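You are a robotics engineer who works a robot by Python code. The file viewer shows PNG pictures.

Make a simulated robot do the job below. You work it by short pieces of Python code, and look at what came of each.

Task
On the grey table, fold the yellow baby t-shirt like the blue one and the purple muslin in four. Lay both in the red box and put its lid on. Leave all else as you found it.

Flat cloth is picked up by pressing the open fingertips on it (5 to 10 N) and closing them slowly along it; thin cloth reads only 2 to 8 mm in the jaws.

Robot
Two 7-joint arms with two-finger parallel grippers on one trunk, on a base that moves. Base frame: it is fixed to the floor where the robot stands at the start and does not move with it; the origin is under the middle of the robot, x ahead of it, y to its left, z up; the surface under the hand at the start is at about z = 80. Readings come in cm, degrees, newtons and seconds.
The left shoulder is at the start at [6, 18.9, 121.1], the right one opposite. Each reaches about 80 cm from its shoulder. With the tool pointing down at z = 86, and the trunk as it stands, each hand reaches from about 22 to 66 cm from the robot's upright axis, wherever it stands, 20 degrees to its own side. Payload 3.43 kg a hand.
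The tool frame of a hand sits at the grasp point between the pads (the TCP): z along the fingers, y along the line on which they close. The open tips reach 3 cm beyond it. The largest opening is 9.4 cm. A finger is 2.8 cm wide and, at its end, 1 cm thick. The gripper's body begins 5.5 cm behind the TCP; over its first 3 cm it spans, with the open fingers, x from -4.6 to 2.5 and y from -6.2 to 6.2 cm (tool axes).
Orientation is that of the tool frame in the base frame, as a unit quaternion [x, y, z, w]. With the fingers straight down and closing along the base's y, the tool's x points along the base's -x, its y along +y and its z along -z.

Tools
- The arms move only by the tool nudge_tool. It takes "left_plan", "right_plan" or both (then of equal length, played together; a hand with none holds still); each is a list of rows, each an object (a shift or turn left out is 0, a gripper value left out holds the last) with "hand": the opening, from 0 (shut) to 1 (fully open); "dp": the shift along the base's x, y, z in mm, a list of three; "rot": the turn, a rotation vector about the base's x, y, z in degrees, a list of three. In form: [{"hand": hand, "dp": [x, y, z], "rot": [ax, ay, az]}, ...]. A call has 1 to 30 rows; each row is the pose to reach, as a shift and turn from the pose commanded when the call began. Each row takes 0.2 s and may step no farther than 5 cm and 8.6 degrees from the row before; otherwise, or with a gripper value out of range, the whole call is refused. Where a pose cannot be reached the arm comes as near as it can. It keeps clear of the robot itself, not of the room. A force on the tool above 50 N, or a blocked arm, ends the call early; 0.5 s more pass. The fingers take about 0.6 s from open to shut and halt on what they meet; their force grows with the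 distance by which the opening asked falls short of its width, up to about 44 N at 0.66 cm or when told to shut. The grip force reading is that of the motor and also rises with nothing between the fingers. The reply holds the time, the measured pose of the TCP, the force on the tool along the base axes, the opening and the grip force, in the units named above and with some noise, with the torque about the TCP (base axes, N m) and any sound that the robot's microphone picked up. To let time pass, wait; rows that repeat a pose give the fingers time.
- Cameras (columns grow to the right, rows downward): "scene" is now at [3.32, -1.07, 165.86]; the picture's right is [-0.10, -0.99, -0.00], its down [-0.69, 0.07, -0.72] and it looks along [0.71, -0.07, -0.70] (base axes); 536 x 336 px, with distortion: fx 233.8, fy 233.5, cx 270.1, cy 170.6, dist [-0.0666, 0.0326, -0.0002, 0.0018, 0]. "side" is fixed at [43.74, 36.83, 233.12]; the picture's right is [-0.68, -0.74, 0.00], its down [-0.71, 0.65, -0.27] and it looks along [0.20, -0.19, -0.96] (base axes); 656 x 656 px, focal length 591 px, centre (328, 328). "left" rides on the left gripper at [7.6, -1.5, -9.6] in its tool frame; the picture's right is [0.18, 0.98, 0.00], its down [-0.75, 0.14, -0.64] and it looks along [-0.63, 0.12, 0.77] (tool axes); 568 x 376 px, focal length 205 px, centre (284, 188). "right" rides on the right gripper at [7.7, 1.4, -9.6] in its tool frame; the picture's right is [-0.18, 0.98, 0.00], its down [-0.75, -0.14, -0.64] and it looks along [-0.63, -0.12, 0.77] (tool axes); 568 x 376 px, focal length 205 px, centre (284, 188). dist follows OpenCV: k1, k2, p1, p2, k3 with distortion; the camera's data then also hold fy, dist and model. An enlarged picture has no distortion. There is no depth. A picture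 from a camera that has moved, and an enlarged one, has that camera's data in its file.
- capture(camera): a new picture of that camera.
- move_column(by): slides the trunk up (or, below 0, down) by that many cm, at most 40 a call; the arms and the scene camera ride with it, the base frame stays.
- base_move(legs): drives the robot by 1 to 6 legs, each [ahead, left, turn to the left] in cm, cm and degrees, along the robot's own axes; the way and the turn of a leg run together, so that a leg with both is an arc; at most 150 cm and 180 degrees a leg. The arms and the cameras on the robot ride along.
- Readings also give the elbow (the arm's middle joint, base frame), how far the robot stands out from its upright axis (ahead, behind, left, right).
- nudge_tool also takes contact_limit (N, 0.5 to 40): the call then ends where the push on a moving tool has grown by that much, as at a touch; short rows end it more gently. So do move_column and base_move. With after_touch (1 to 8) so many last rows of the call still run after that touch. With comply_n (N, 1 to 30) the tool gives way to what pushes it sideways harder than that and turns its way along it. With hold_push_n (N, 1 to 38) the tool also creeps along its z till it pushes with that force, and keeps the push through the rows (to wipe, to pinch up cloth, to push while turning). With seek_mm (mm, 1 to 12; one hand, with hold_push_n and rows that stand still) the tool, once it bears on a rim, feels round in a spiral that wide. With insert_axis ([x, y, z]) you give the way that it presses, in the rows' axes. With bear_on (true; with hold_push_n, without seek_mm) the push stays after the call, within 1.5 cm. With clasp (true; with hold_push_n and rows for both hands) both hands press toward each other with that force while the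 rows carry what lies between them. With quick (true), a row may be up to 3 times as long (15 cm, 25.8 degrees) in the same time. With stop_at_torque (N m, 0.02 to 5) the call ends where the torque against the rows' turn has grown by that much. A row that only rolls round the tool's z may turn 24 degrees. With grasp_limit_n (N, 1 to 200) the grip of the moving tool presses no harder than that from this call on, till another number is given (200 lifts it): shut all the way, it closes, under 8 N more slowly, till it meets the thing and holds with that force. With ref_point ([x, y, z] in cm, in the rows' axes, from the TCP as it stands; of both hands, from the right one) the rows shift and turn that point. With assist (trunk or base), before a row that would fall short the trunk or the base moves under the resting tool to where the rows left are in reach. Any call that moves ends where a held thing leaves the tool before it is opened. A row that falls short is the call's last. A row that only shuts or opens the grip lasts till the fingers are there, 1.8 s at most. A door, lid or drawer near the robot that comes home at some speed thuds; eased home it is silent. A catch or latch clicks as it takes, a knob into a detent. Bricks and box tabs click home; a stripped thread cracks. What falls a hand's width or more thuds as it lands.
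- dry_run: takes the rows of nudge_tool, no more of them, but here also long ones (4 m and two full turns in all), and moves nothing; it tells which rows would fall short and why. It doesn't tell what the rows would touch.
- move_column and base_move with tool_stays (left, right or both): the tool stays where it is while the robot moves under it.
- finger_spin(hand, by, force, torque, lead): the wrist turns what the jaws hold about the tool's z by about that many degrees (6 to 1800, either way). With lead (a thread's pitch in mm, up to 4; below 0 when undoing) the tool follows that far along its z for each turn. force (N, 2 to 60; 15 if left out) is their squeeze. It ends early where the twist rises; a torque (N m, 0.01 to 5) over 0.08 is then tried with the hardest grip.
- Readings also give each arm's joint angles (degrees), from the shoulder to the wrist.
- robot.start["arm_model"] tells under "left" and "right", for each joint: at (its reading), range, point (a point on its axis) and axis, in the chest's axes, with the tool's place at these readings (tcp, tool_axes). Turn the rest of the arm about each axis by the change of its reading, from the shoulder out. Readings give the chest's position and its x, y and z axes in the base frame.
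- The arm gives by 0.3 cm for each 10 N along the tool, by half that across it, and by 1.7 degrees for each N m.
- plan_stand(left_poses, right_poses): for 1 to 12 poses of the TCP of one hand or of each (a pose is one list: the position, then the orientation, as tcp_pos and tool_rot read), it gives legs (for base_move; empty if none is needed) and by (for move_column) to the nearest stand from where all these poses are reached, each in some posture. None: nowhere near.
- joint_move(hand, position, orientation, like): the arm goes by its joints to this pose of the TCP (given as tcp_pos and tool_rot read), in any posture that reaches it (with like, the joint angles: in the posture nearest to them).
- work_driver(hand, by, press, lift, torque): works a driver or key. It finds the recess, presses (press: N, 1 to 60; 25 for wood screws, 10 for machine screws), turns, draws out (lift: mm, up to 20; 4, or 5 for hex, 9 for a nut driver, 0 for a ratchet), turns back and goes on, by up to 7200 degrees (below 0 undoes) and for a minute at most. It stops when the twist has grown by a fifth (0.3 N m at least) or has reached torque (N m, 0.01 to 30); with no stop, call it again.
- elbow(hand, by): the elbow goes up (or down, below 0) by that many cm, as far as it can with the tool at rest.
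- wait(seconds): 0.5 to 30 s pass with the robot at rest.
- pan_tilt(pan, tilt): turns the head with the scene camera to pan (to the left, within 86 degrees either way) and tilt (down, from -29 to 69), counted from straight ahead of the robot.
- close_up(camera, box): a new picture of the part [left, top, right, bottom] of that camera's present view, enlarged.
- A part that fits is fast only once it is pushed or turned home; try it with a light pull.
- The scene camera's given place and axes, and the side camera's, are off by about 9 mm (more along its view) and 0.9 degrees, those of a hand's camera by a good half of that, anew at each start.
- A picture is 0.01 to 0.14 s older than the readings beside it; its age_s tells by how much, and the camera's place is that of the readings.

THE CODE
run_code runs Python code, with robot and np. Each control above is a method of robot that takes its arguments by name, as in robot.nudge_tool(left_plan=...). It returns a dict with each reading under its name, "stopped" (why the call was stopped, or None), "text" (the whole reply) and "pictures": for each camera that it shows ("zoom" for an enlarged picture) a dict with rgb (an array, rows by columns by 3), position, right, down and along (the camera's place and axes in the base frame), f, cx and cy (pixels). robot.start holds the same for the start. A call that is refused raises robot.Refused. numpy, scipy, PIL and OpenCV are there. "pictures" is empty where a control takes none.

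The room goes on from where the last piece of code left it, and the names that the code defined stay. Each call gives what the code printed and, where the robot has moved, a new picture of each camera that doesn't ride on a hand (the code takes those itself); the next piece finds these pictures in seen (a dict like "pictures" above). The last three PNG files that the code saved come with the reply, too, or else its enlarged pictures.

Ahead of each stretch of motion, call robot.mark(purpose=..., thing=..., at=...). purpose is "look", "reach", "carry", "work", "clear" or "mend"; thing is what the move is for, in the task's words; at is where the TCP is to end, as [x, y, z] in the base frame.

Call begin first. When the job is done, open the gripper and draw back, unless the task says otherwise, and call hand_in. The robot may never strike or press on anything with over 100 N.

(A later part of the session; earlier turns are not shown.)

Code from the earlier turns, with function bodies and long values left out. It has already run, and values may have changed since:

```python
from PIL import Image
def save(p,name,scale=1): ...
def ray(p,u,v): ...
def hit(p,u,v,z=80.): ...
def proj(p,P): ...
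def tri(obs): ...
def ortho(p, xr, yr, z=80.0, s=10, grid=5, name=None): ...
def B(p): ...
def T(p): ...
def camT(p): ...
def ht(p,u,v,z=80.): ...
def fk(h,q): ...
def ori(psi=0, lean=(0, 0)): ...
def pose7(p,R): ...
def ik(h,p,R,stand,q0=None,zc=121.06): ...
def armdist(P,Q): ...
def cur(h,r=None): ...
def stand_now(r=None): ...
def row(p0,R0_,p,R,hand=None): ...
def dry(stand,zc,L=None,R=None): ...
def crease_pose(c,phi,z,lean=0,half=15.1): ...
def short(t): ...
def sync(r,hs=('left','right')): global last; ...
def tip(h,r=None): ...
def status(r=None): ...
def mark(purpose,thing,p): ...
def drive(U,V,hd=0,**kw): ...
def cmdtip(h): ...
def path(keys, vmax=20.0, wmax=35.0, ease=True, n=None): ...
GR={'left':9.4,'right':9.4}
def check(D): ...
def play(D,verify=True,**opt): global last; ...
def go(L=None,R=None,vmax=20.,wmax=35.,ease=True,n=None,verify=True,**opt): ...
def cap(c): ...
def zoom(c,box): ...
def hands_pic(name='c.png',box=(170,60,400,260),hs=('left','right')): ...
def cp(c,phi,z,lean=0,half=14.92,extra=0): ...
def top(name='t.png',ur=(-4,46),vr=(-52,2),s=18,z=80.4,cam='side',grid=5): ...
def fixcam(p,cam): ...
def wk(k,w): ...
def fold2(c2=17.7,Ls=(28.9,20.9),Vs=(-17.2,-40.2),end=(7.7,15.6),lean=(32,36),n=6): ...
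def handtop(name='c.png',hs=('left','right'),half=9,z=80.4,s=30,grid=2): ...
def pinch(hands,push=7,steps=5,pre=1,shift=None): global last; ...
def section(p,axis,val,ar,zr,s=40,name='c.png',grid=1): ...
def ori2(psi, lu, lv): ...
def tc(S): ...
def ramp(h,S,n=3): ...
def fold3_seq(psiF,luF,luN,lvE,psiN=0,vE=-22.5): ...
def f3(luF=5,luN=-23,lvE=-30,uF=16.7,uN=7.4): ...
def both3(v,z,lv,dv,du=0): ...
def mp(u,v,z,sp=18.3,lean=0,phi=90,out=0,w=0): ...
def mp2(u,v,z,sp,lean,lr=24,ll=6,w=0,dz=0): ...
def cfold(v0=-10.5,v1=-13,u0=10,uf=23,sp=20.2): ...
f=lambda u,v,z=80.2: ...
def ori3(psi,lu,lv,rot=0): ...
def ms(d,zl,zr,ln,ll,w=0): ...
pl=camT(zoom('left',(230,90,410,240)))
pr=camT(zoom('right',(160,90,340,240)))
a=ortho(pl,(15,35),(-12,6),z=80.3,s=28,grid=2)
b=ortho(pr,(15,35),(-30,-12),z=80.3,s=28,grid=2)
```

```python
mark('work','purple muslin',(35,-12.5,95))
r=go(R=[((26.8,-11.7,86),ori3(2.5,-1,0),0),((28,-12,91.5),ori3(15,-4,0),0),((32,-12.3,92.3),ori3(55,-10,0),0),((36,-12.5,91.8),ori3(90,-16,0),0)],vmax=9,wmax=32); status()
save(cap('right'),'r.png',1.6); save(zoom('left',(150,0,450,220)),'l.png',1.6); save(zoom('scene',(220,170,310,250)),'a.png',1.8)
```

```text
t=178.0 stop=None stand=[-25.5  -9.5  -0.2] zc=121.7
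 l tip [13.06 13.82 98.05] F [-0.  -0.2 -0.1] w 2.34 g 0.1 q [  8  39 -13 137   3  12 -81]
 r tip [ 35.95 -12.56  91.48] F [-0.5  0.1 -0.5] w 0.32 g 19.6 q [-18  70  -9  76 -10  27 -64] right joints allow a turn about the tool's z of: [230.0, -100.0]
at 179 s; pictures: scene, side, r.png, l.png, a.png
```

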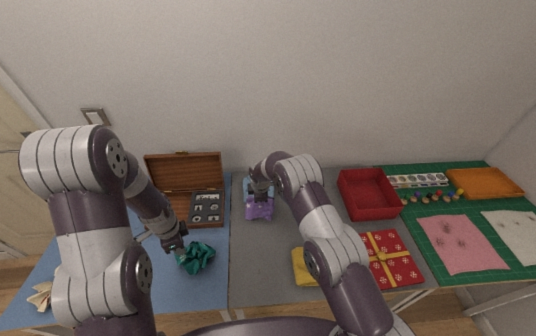

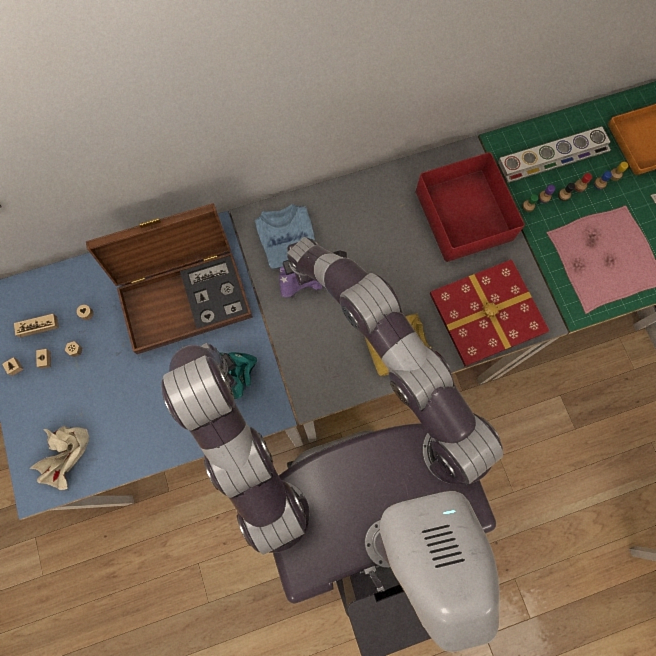

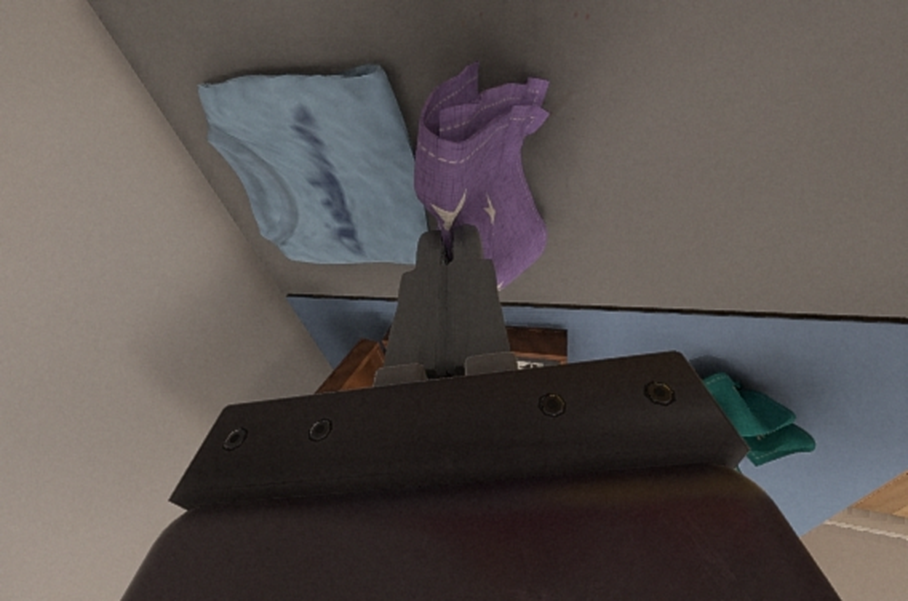

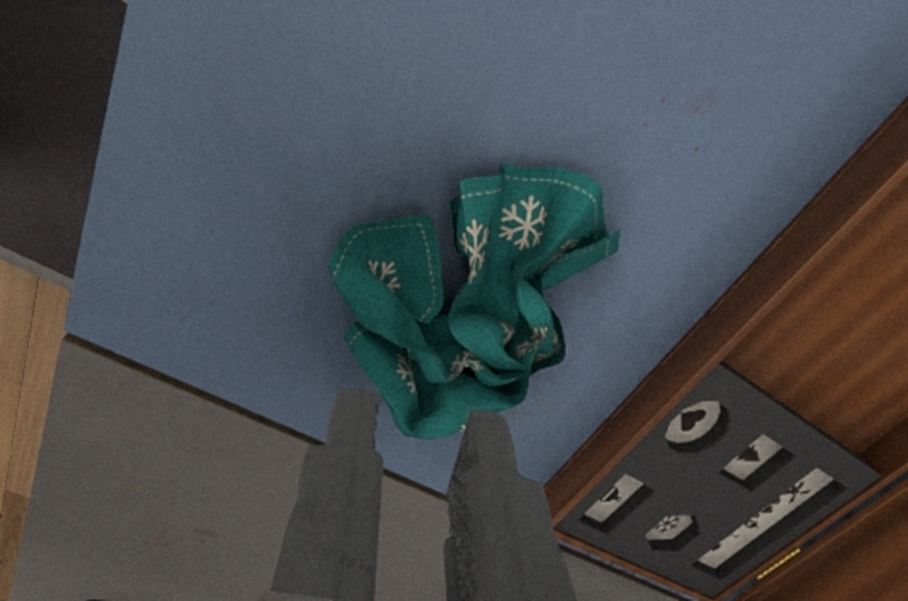

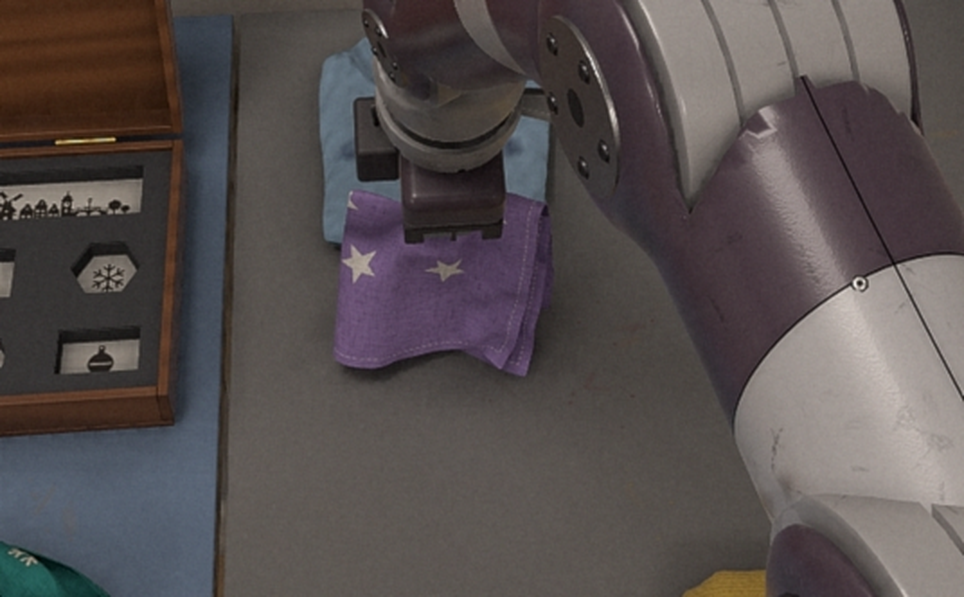

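```python
mark('work','purple muslin',(18,-12.5,84))
r=go(R=[((37,-12.5,91),ori3(90,-36,3),0),((33,-12.5,89),ori3(90,-38,3),0),((28,-12.5,86.8),ori3(90,-40,3),0),((23.5,-12.5,84.2),ori3(90,-42,3),0),((20,-12.5,81.8),ori3(90,-44,3),0)],vmax=8,wmax=25); status()
save(zoom('right',(130,40,430,240)),'a.png',1.8); top(ur=(12,40),vr=(-28,2),s=28,z=80.5)
```

```text
t=183.3 stop=None stand=[-25.5  -9.5  -0.2] zc=121.7
 l tip [13.06 13.84 98.04] F [-0.2 -0.1 -0.3] w 2.34 g 0.1 q [  8  40 -13 137   3  12 -81]
 r tip [ 19.93 -12.68  81.49] F [-0.4 -0.4 -0.3] w 0.32 g 19.2 q [ -36   57   38   93 -144   50   93] right joints allow a turn about the tool's z of: [80.0, -270.0]
at 183 s; pictures: scene, side, a.png, t.png
```

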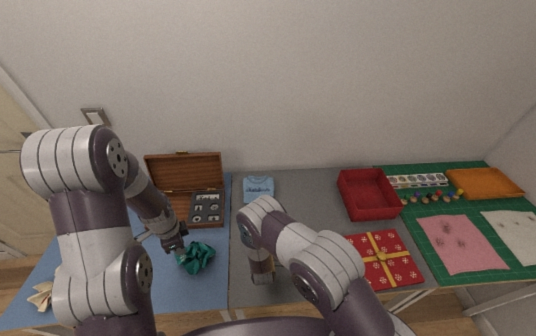

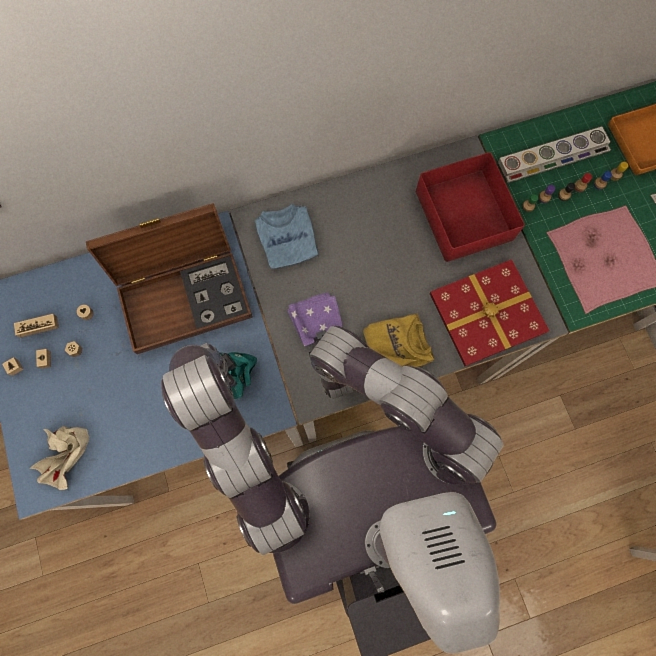

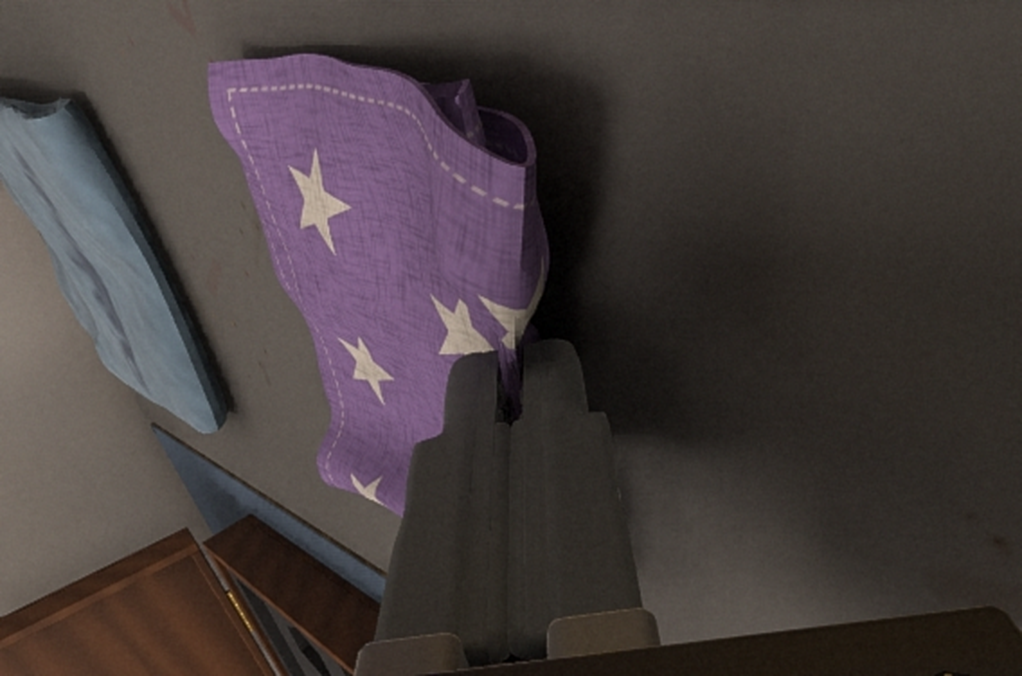

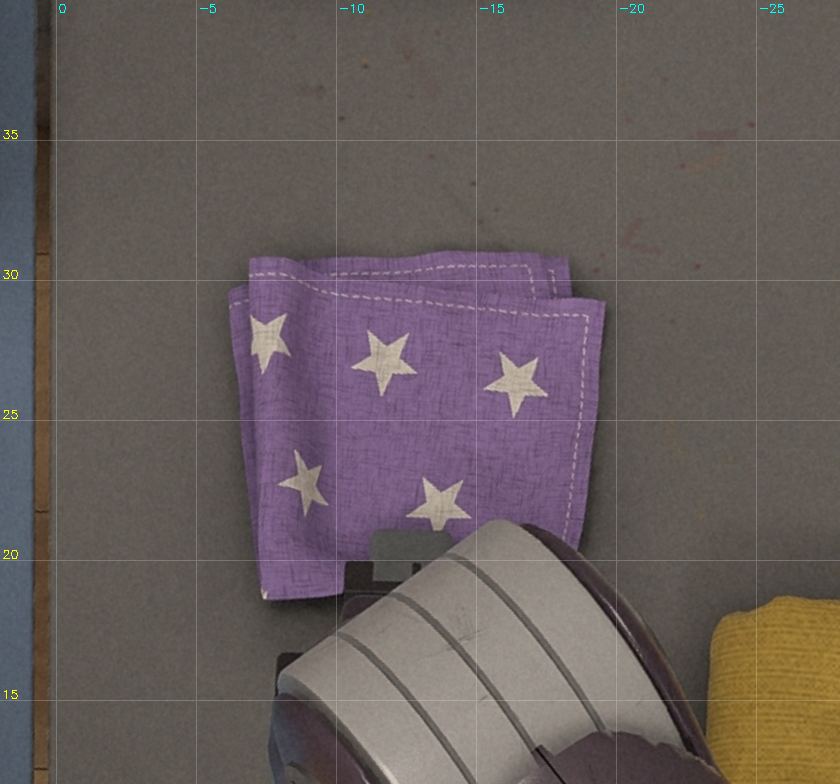

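```python
RR_=ori3(90,-44,3)
mark('clear','purple muslin',(12,-21,93))
r=go(R=[((19.6,-12.6,82.1),RR_,2.2)],n=3,ease=False,verify=False)
r=go(R=[((16.5,-12.6,82.7),RR_,2.4),((14.5,-13.5,86.5),ori3(80,-32,3),3),((12,-20,90),ori3(40,-10,2),4)],vmax=9,wmax=36); status()
top(ur=(0,36),vr=(-44,2),s=22,z=80.8); save(zoom('scene',(230,215,350,295)),'a.png',2)
```

```text
t=187.2 stop=None stand=[-25.5  -9.5  -0.2] zc=121.7
 l tip [13.05 13.8  98.06] F [-0.3 -0.1 -0.2] w 2.34 g 0.2 q [  8  40 -13 137   3  12 -80]
 r tip [ 11.98 -20.15  89.72] F [-0.8  0.1 -0.7] w 3.81 g 0.2 q [ -18   26   39  110 -127    7  105] right joints allow a turn about the tool's z of: [180.0, -300.0]
at 187 s; pictures: scene, side, t.png, a.png
```

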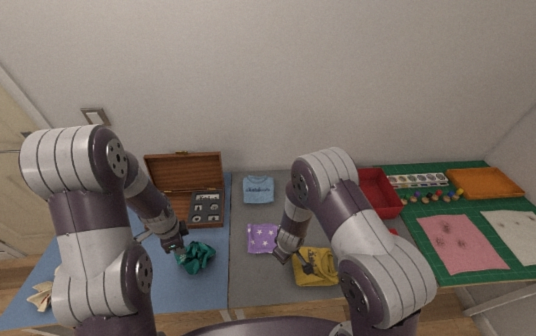

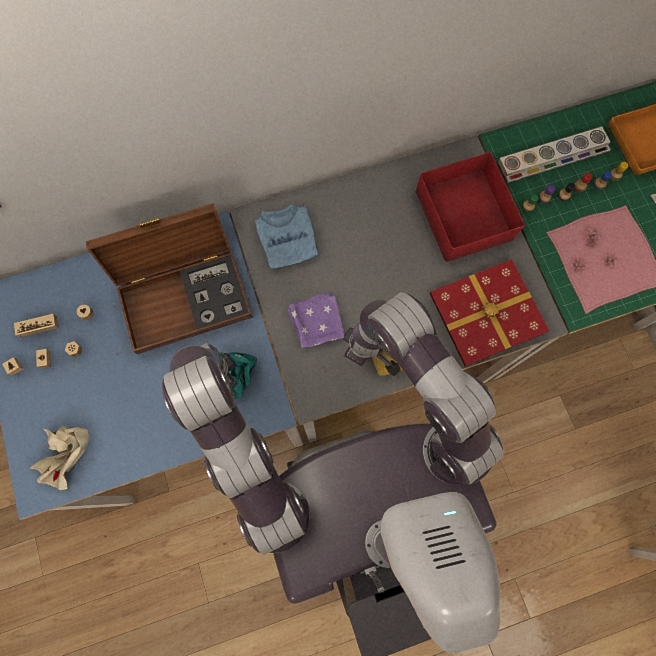

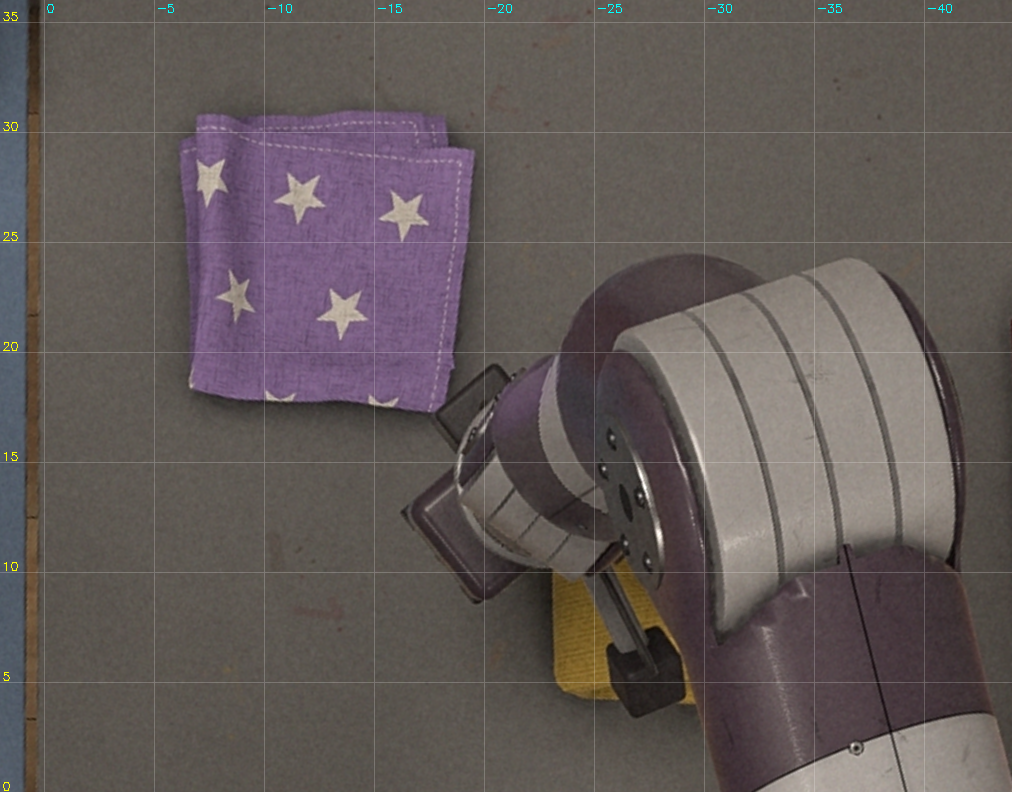

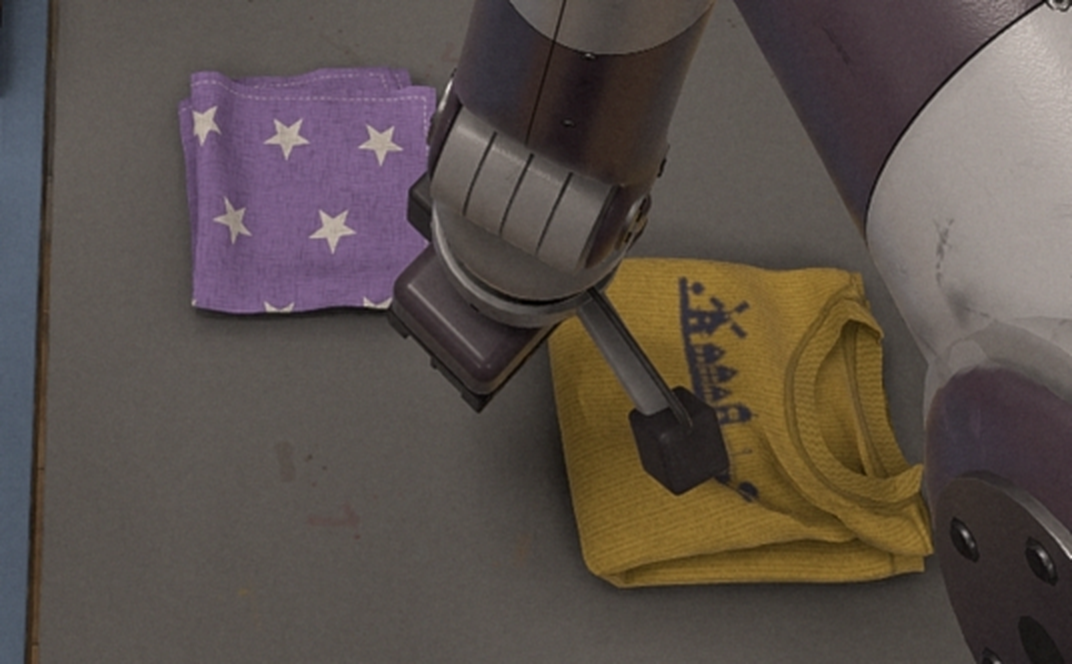

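```python
for keys in ([((12,-26,91),ori3(-20,-2,4),7),((11.4,-30.3,87.5),ori(-92),8)],[((14,-25,91),ori3(-20,4,4),7),((11.4,-30.3,87.5),ori(-92),8)]):
    D=path({'right':keys},vmax=14,wmax=40); t=check(D); print(short(t))
    if 'every row' in t:
        mark('reach','yellow baby t-shirt',(11.4,-30.3,90.5))
        r=play(D,verify=False); status(); handtop(half=12,s=28,z=82.5,hs=('right',)); save(cap('right'),'r.png',1.6); break
```

```text
every row is in reach
t=192.2 stop=None stand=[-25.5  -9.5  -0.2] zc=121.6
 l tip [13.06 13.76 98.06] F [-0.3 -0.1 -0.2] w 2.34 g 0.0 q [  8  40 -13 137   3  12 -80]
 r tip [ 11.37 -30.39  87.18] F [-0.2 -0.4 -0.2] w 7.88 g 0.1 q [  4  56  -5 129 -21   0 110] right joints allow a turn about the tool's z of: [240.0, -360.0]
at 192 s; pictures: scene, side, c.png, r.png
```

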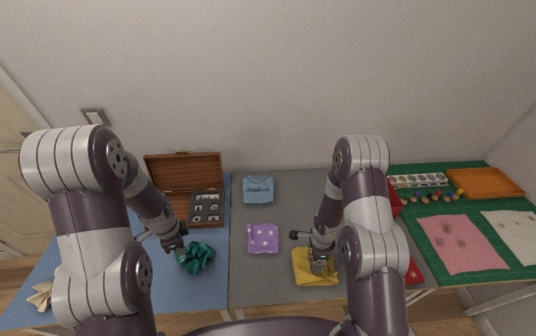

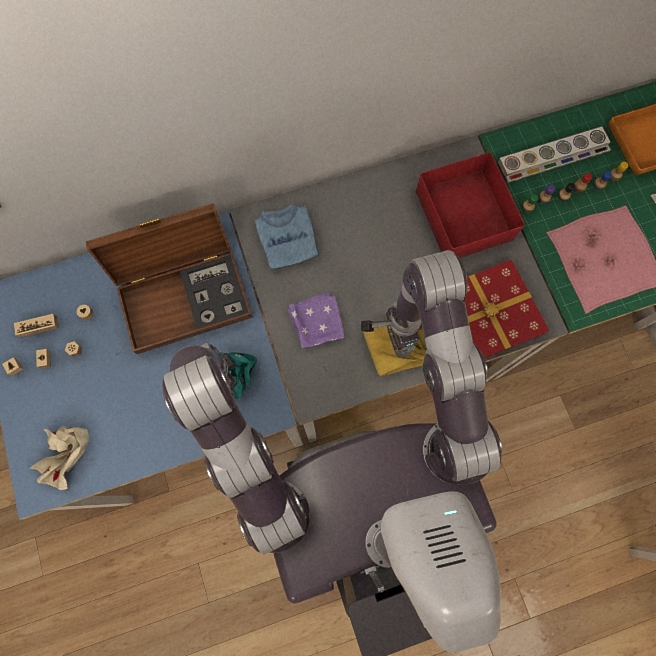

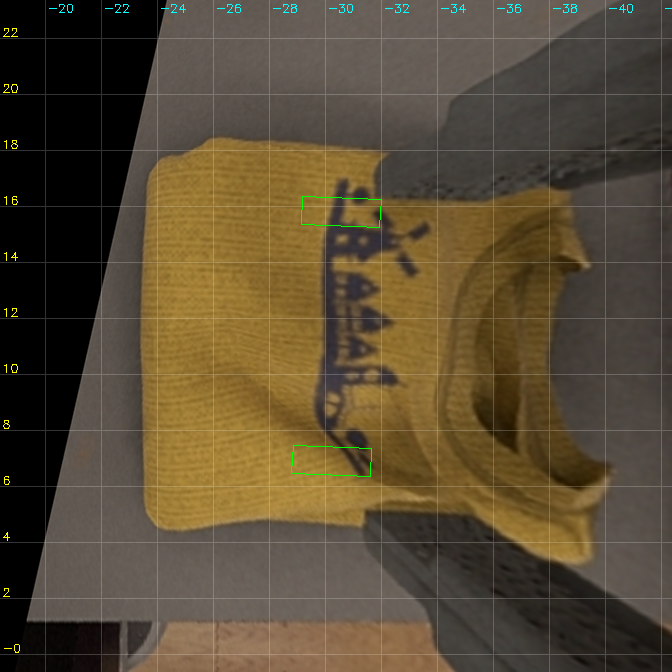

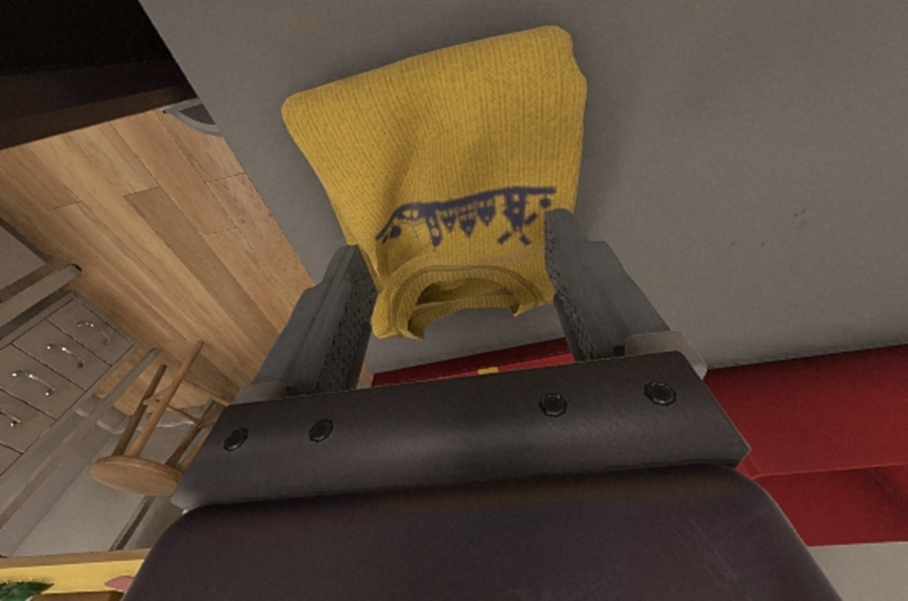

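```python
mark('reach','yellow baby t-shirt',(11.3,-30.8,84.3))
r=go(R=[((11.3,-30.8,83.5),ori(-92),8)],vmax=7,verify=False)
r=go(R=[((11.3,-30.8,80.3),ori(-92),8)],vmax=2.5,ease=False,contact_limit=5,verify=False); status()
w=8/9.4
mark('work','yellow baby t-shirt',(11.3,-30.8,84.3))
r=robot.nudge_tool(right_plan=[{'hand':w}]*2+[{'hand':w*(1-i/8)} for i in range(1,9)],hold_push_n=7,grasp_limit_n=14); sync(r,['right']); GR['right']=0; status()
save(cap('right'),'r.png',1.8); save(zoom('scene',(280,235,350,295)),'a.png',2)
```

```text
t=195.4 stop=stopped in row 6 (right hand): the force on the tool changed by as much as was asked; the commanded pose now lies on the row's line, as far along as the tool got stand=[-25.5  -9.5  -0.2] zc=121.6
 l tip [13.08 13.77 98.03] F [-0.2 -0.2 -0.2] w 2.34 g 0.0 q [  8  39 -12 137   3  12 -80]
 r tip [ 11.3  -30.9   81.26] F [-1.4 -0.2  3.8] w 7.88 g 0.3 q [  4  45  36  99 -20   0 108] right joints allow a turn about the tool's z of: [240.0, -360.0] stopped in row 6 (right hand): the force on the tool changed by as much as was asked; the commanded pose now lies on the row's line, as far along as the tool got
t=206.4 stop=None stand=[-25.5  -9.5  -0.2] zc=121.6
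 l tip [13.06 13.82 98.04] F [-0.2 -0.1 -0.1] w 2.34 g 0.0 q [  8  39 -12 137   3  12 -80]
 r tip [ 11.29 -30.86  81.18] F [ 0.9 -0.7  7.5] w 1.99 g 11.4 q [  4  45  36  98 -19   1 107] right joints allow a turn about the tool's z of: [240.0, -360.0]
at 208 s; pictures: scene, side, r.png, a.png
```

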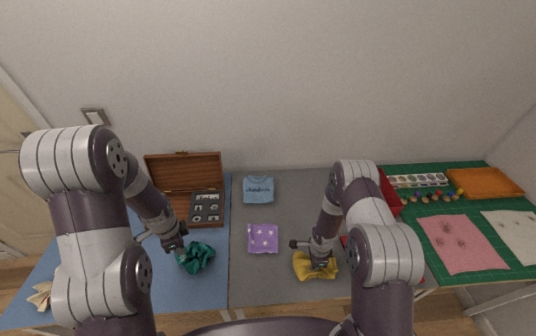

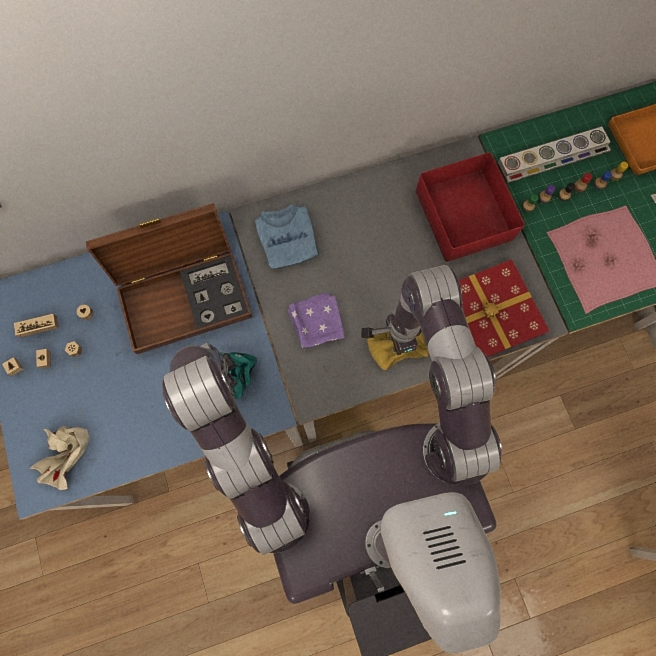

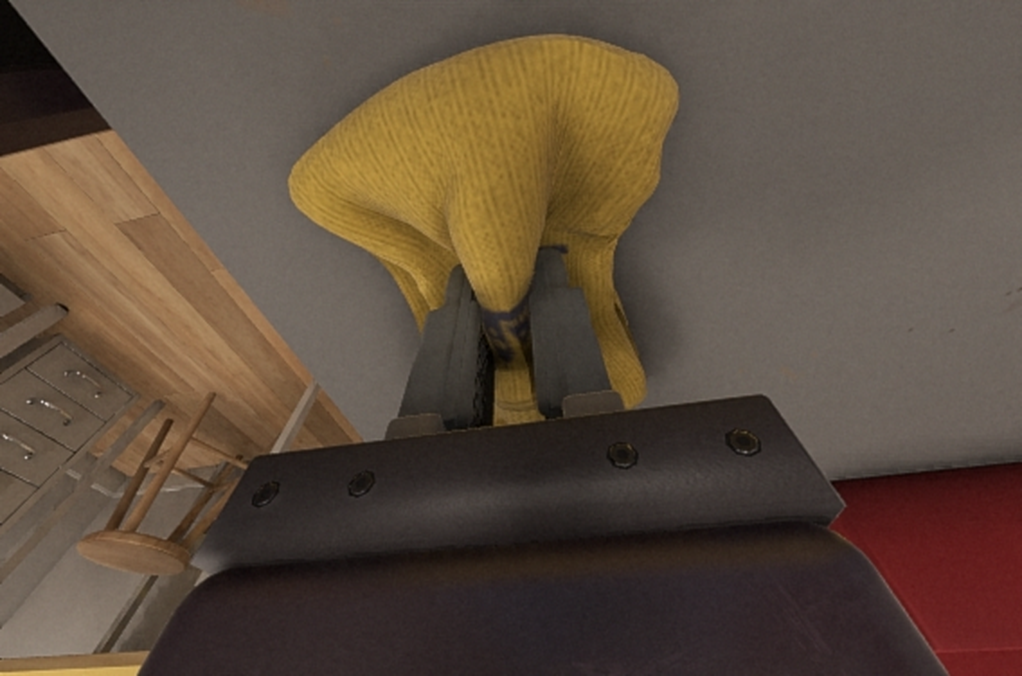

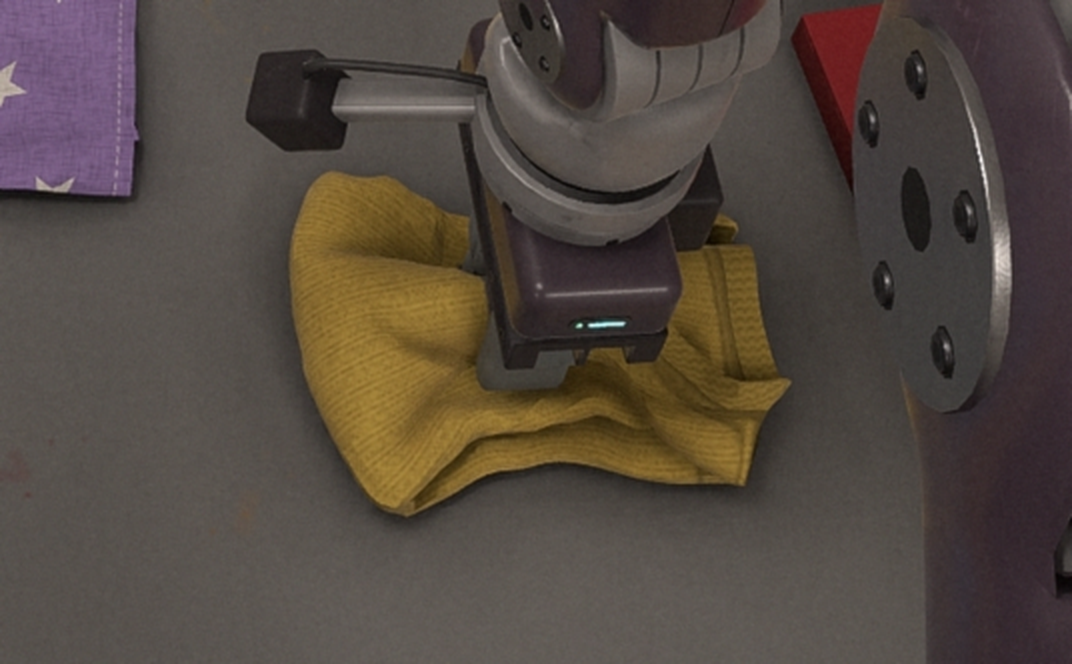

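```python
mark('carry','yellow baby t-shirt',(13,-32,90))
r=go(R=[((12,-31,87),ori(-92),0)],vmax=6,verify=False); status()
save(cap('right'),'r.png',1.6); save(zoom('scene',(280,225,350,295)),'a.png',2); save(cap('left'),'l.png',1.6)
```

```text
t=209.7 stop=None stand=[-25.5  -9.5  -0.2] zc=121.8
 l tip [13.03 13.77 98.05] F [-0.2 -0.4 -0.1] w 2.34 g 0.0 q [  8  39 -12 137   3  12 -81]
 r tip [ 11.88 -31.03  86.72] F [-0.2 -0.1 -0.5] w 1.85 g 11.4 q [  5  56  -2 126 -12   0  99] right joints allow a turn about the tool's z of: [190.0, -290.0]
at 211 s; pictures: scene, side, r.png, a.png, l.png
```

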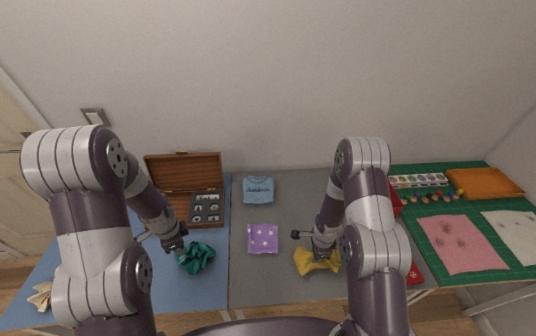

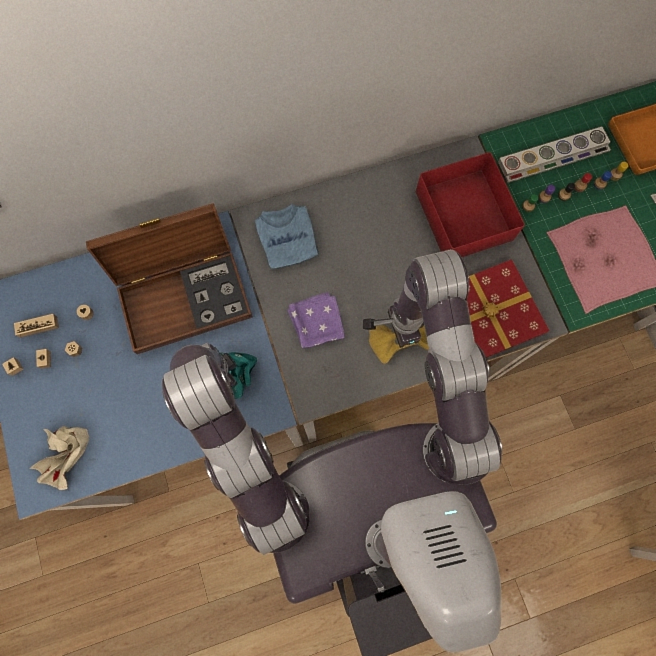

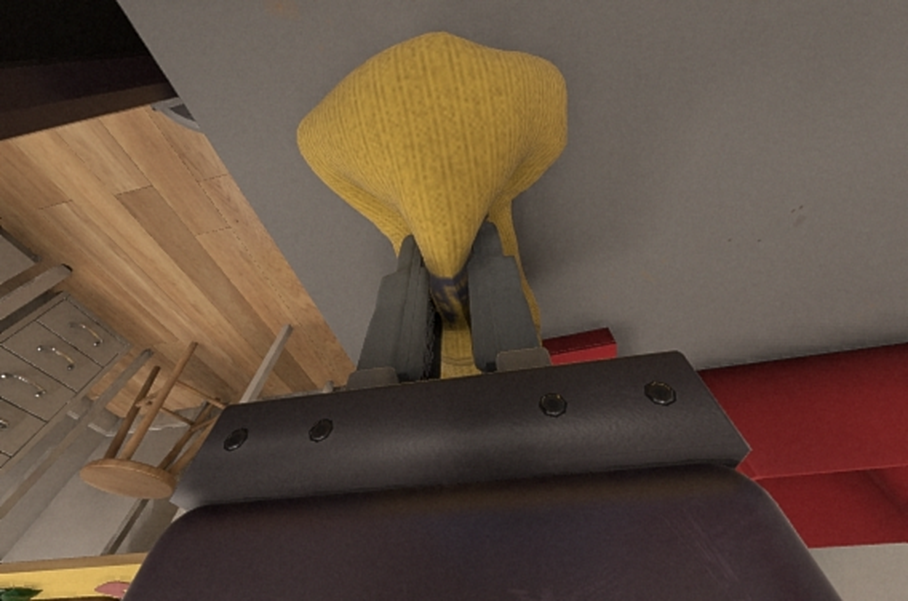

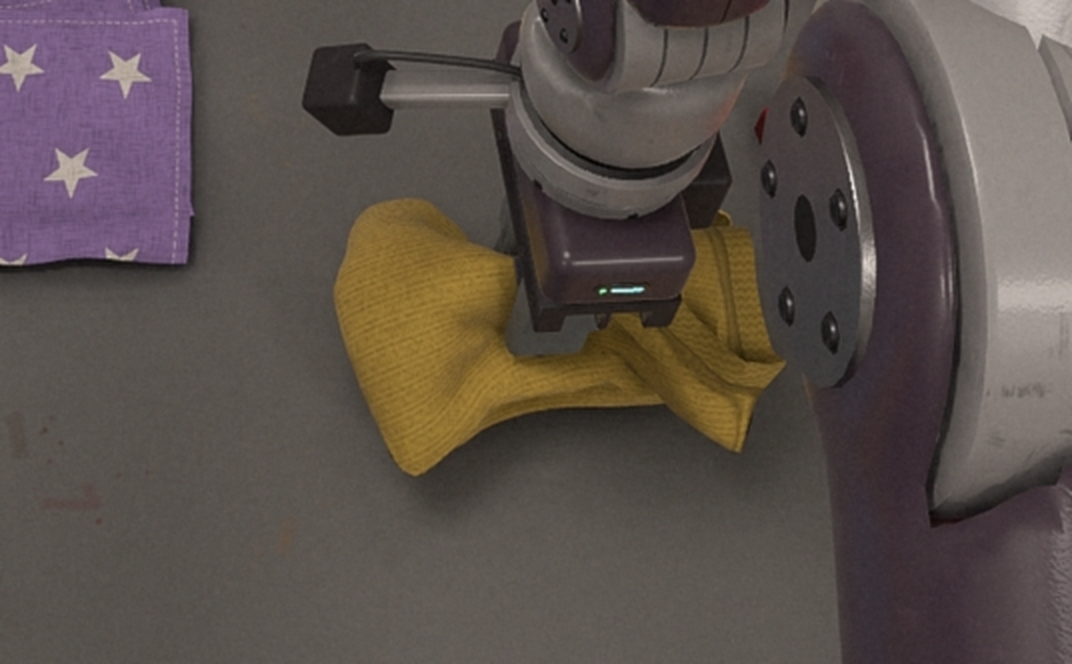

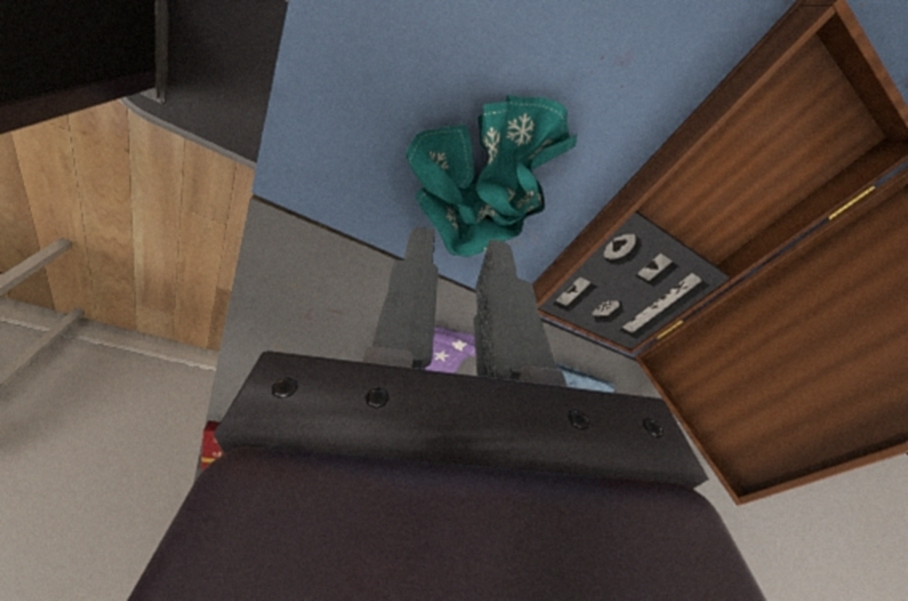

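```python
mark('carry','yellow baby t-shirt',(30,-60,100))
r=go(L=[((9,24,100),ori3(-45,-3,0),2.4),((4,33,101),ori3(-20,0,0),2.4)],R=[((15,-32,93),ori3(-55,-2,0),0),((20,-34,97),ori3(-2,-4,0),0)],vmax=12,wmax=35); status()
r=robot.base_move(legs=[[0.5,-21,0],[11,-6,0]]); sync(r); status()
top(ur=(-4,60),vr=(-82,0),s=12,z=89); save(cap('right'),'r.png',1.6)
```

```text
t=214.1 stop=None stand=[-25.5  -9.5  -0.2] zc=121.7
 l tip [  4.04  32.84 101.1 ] F [-0.4 -0.1 -0.1] w 2.34 g 0.0 q [ 45  36 -12 132   1  24 -66]
 r tip [ 19.89 -34.03  96.78] F [-0.1 -0.  -0.8] w 1.68 g 11.4 q [  9  47 -11 119   2  21  -9] left joints allow a turn about the tool's z of: [110.0, -230.0] right joints allow a turn about the tool's z of: [180.0, -160.0]
t=217.5 stop=None stand=[-14.1 -36.5  -0.3] zc=121.8
 l tip [ 15.43   5.24 101.1 ] F [-0.3 -0.1 -0.2] w 2.34 g 0.1 q [ 45  36 -12 132   0  24 -65]
 r tip [ 31.12 -61.63  96.77] F [-0.4  0.  -0.8] w 1.68 g 11.3 q [  9  47 -11 119   2  21  -9]
at 220 s; pictures: scene, side, t.png, r.png
```

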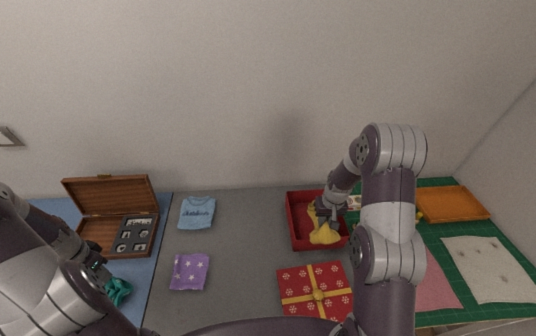

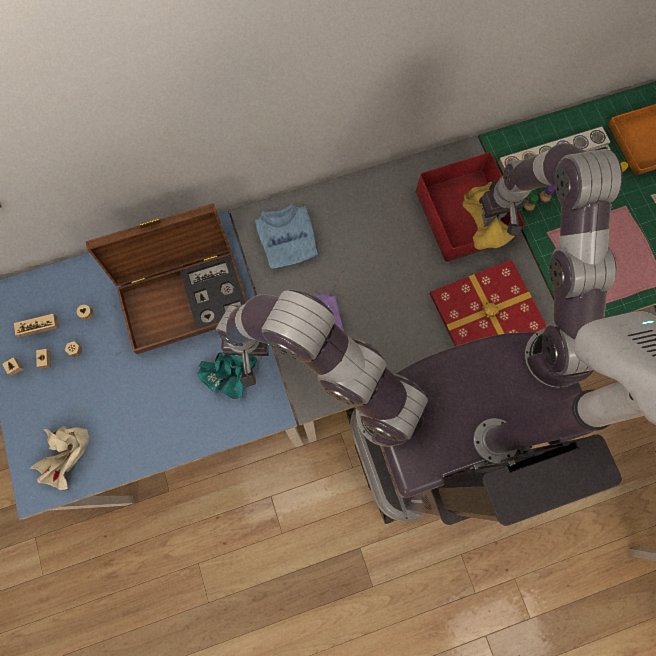

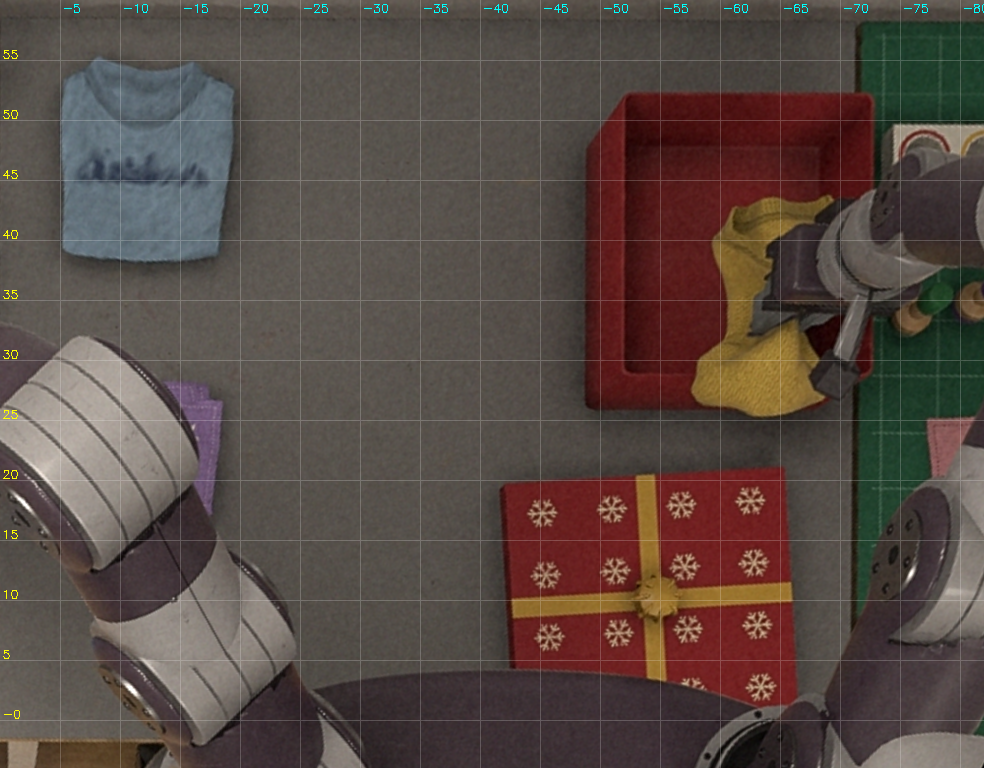

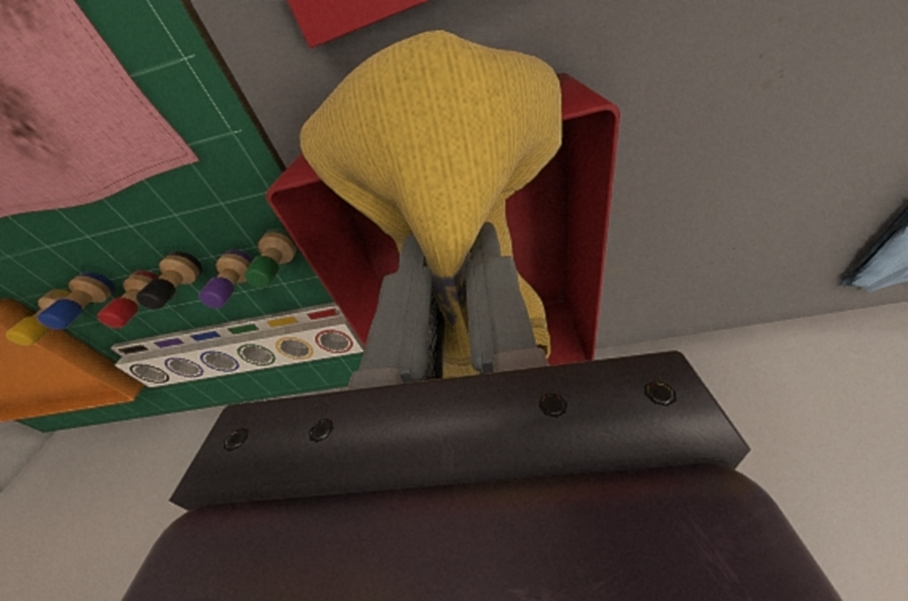

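```python
RB=cap('right'); RBz=zoom('right',(150,40,410,240))
print(hit(camT(RB),268/1.6,192/1.6,89),hit(camT(RB),620/1.6,108/1.6,89),hit(camT(RB),595/1.6,350/1.6,89))
mark('carry','yellow baby t-shirt',(40.3,-62.2,85))
r=go(R=[((38.5,-62.2,95.5),ori3(-2,-4,0),0),((40.3,-62.2,91),ori3(-2,0,0),0),((40.3,-62.2,84.5),ori3(-2,0,0),0)],vmax=9); status()
save(cap('right'),'r.png',1.6)
r=go(R=[((40.3,-62.2,80.9),ori3(-2,0,0),0)],vmax=2.5,ease=False,contact_limit=4,verify=False); status()
save(cap('right'),'r2.png',1.6); save(zoom('scene',(275,175,365,260)),'a.png',2)
```

```text
[ 29.39541223 -73.19103743  89.        ] [ 29.49492284 -51.88480155  89.        ] [ 51.48898039 -51.72126944  89.        ]
t=227.9 stop=None stand=[-14.1 -36.5  -0.3] zc=121.8
 l tip [ 15.46   5.25 101.08] F [-0.2 -0.1 -0.2] w 2.34 g 0.1 q [ 45  36 -12 132   0  24 -65]
 r tip [ 40.33 -62.21  84.45] F [-0.3  0.3 -0.4] w 1.68 g 11.6 q [  7  77 -11  81   0  33  -6] right joints allow a turn about the tool's z of: [170.0, -160.0]
t=229.9 stop=stopped in row 6 (right hand): the force on the tool changed by as much as was asked; the commanded pose now lies on the row's line, as far along as the tool got stand=[-14.1 -36.5  -0.3] zc=121.8
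 l tip [ 15.48   5.26 101.07] F [-0.1 -0.2 -0.2] w 2.34 g 0.1 q [ 45  36 -12 132   0  24 -65]
 r tip [ 40.38 -62.16  82.68] F [-0.1  0.5  1.6] w 1.68 g 11.8 q [  7  79 -10  79   0  32  -6] right joints allow a turn about the tool's z of: [170.0, -160.0] stopped in row 6 (right hand): the force on the tool changed by as much as was asked; the commanded pose now lies on the row's line, as far along as the tool got
at 230 s; pictures: scene, side, r.png, r2.png, a.png
```

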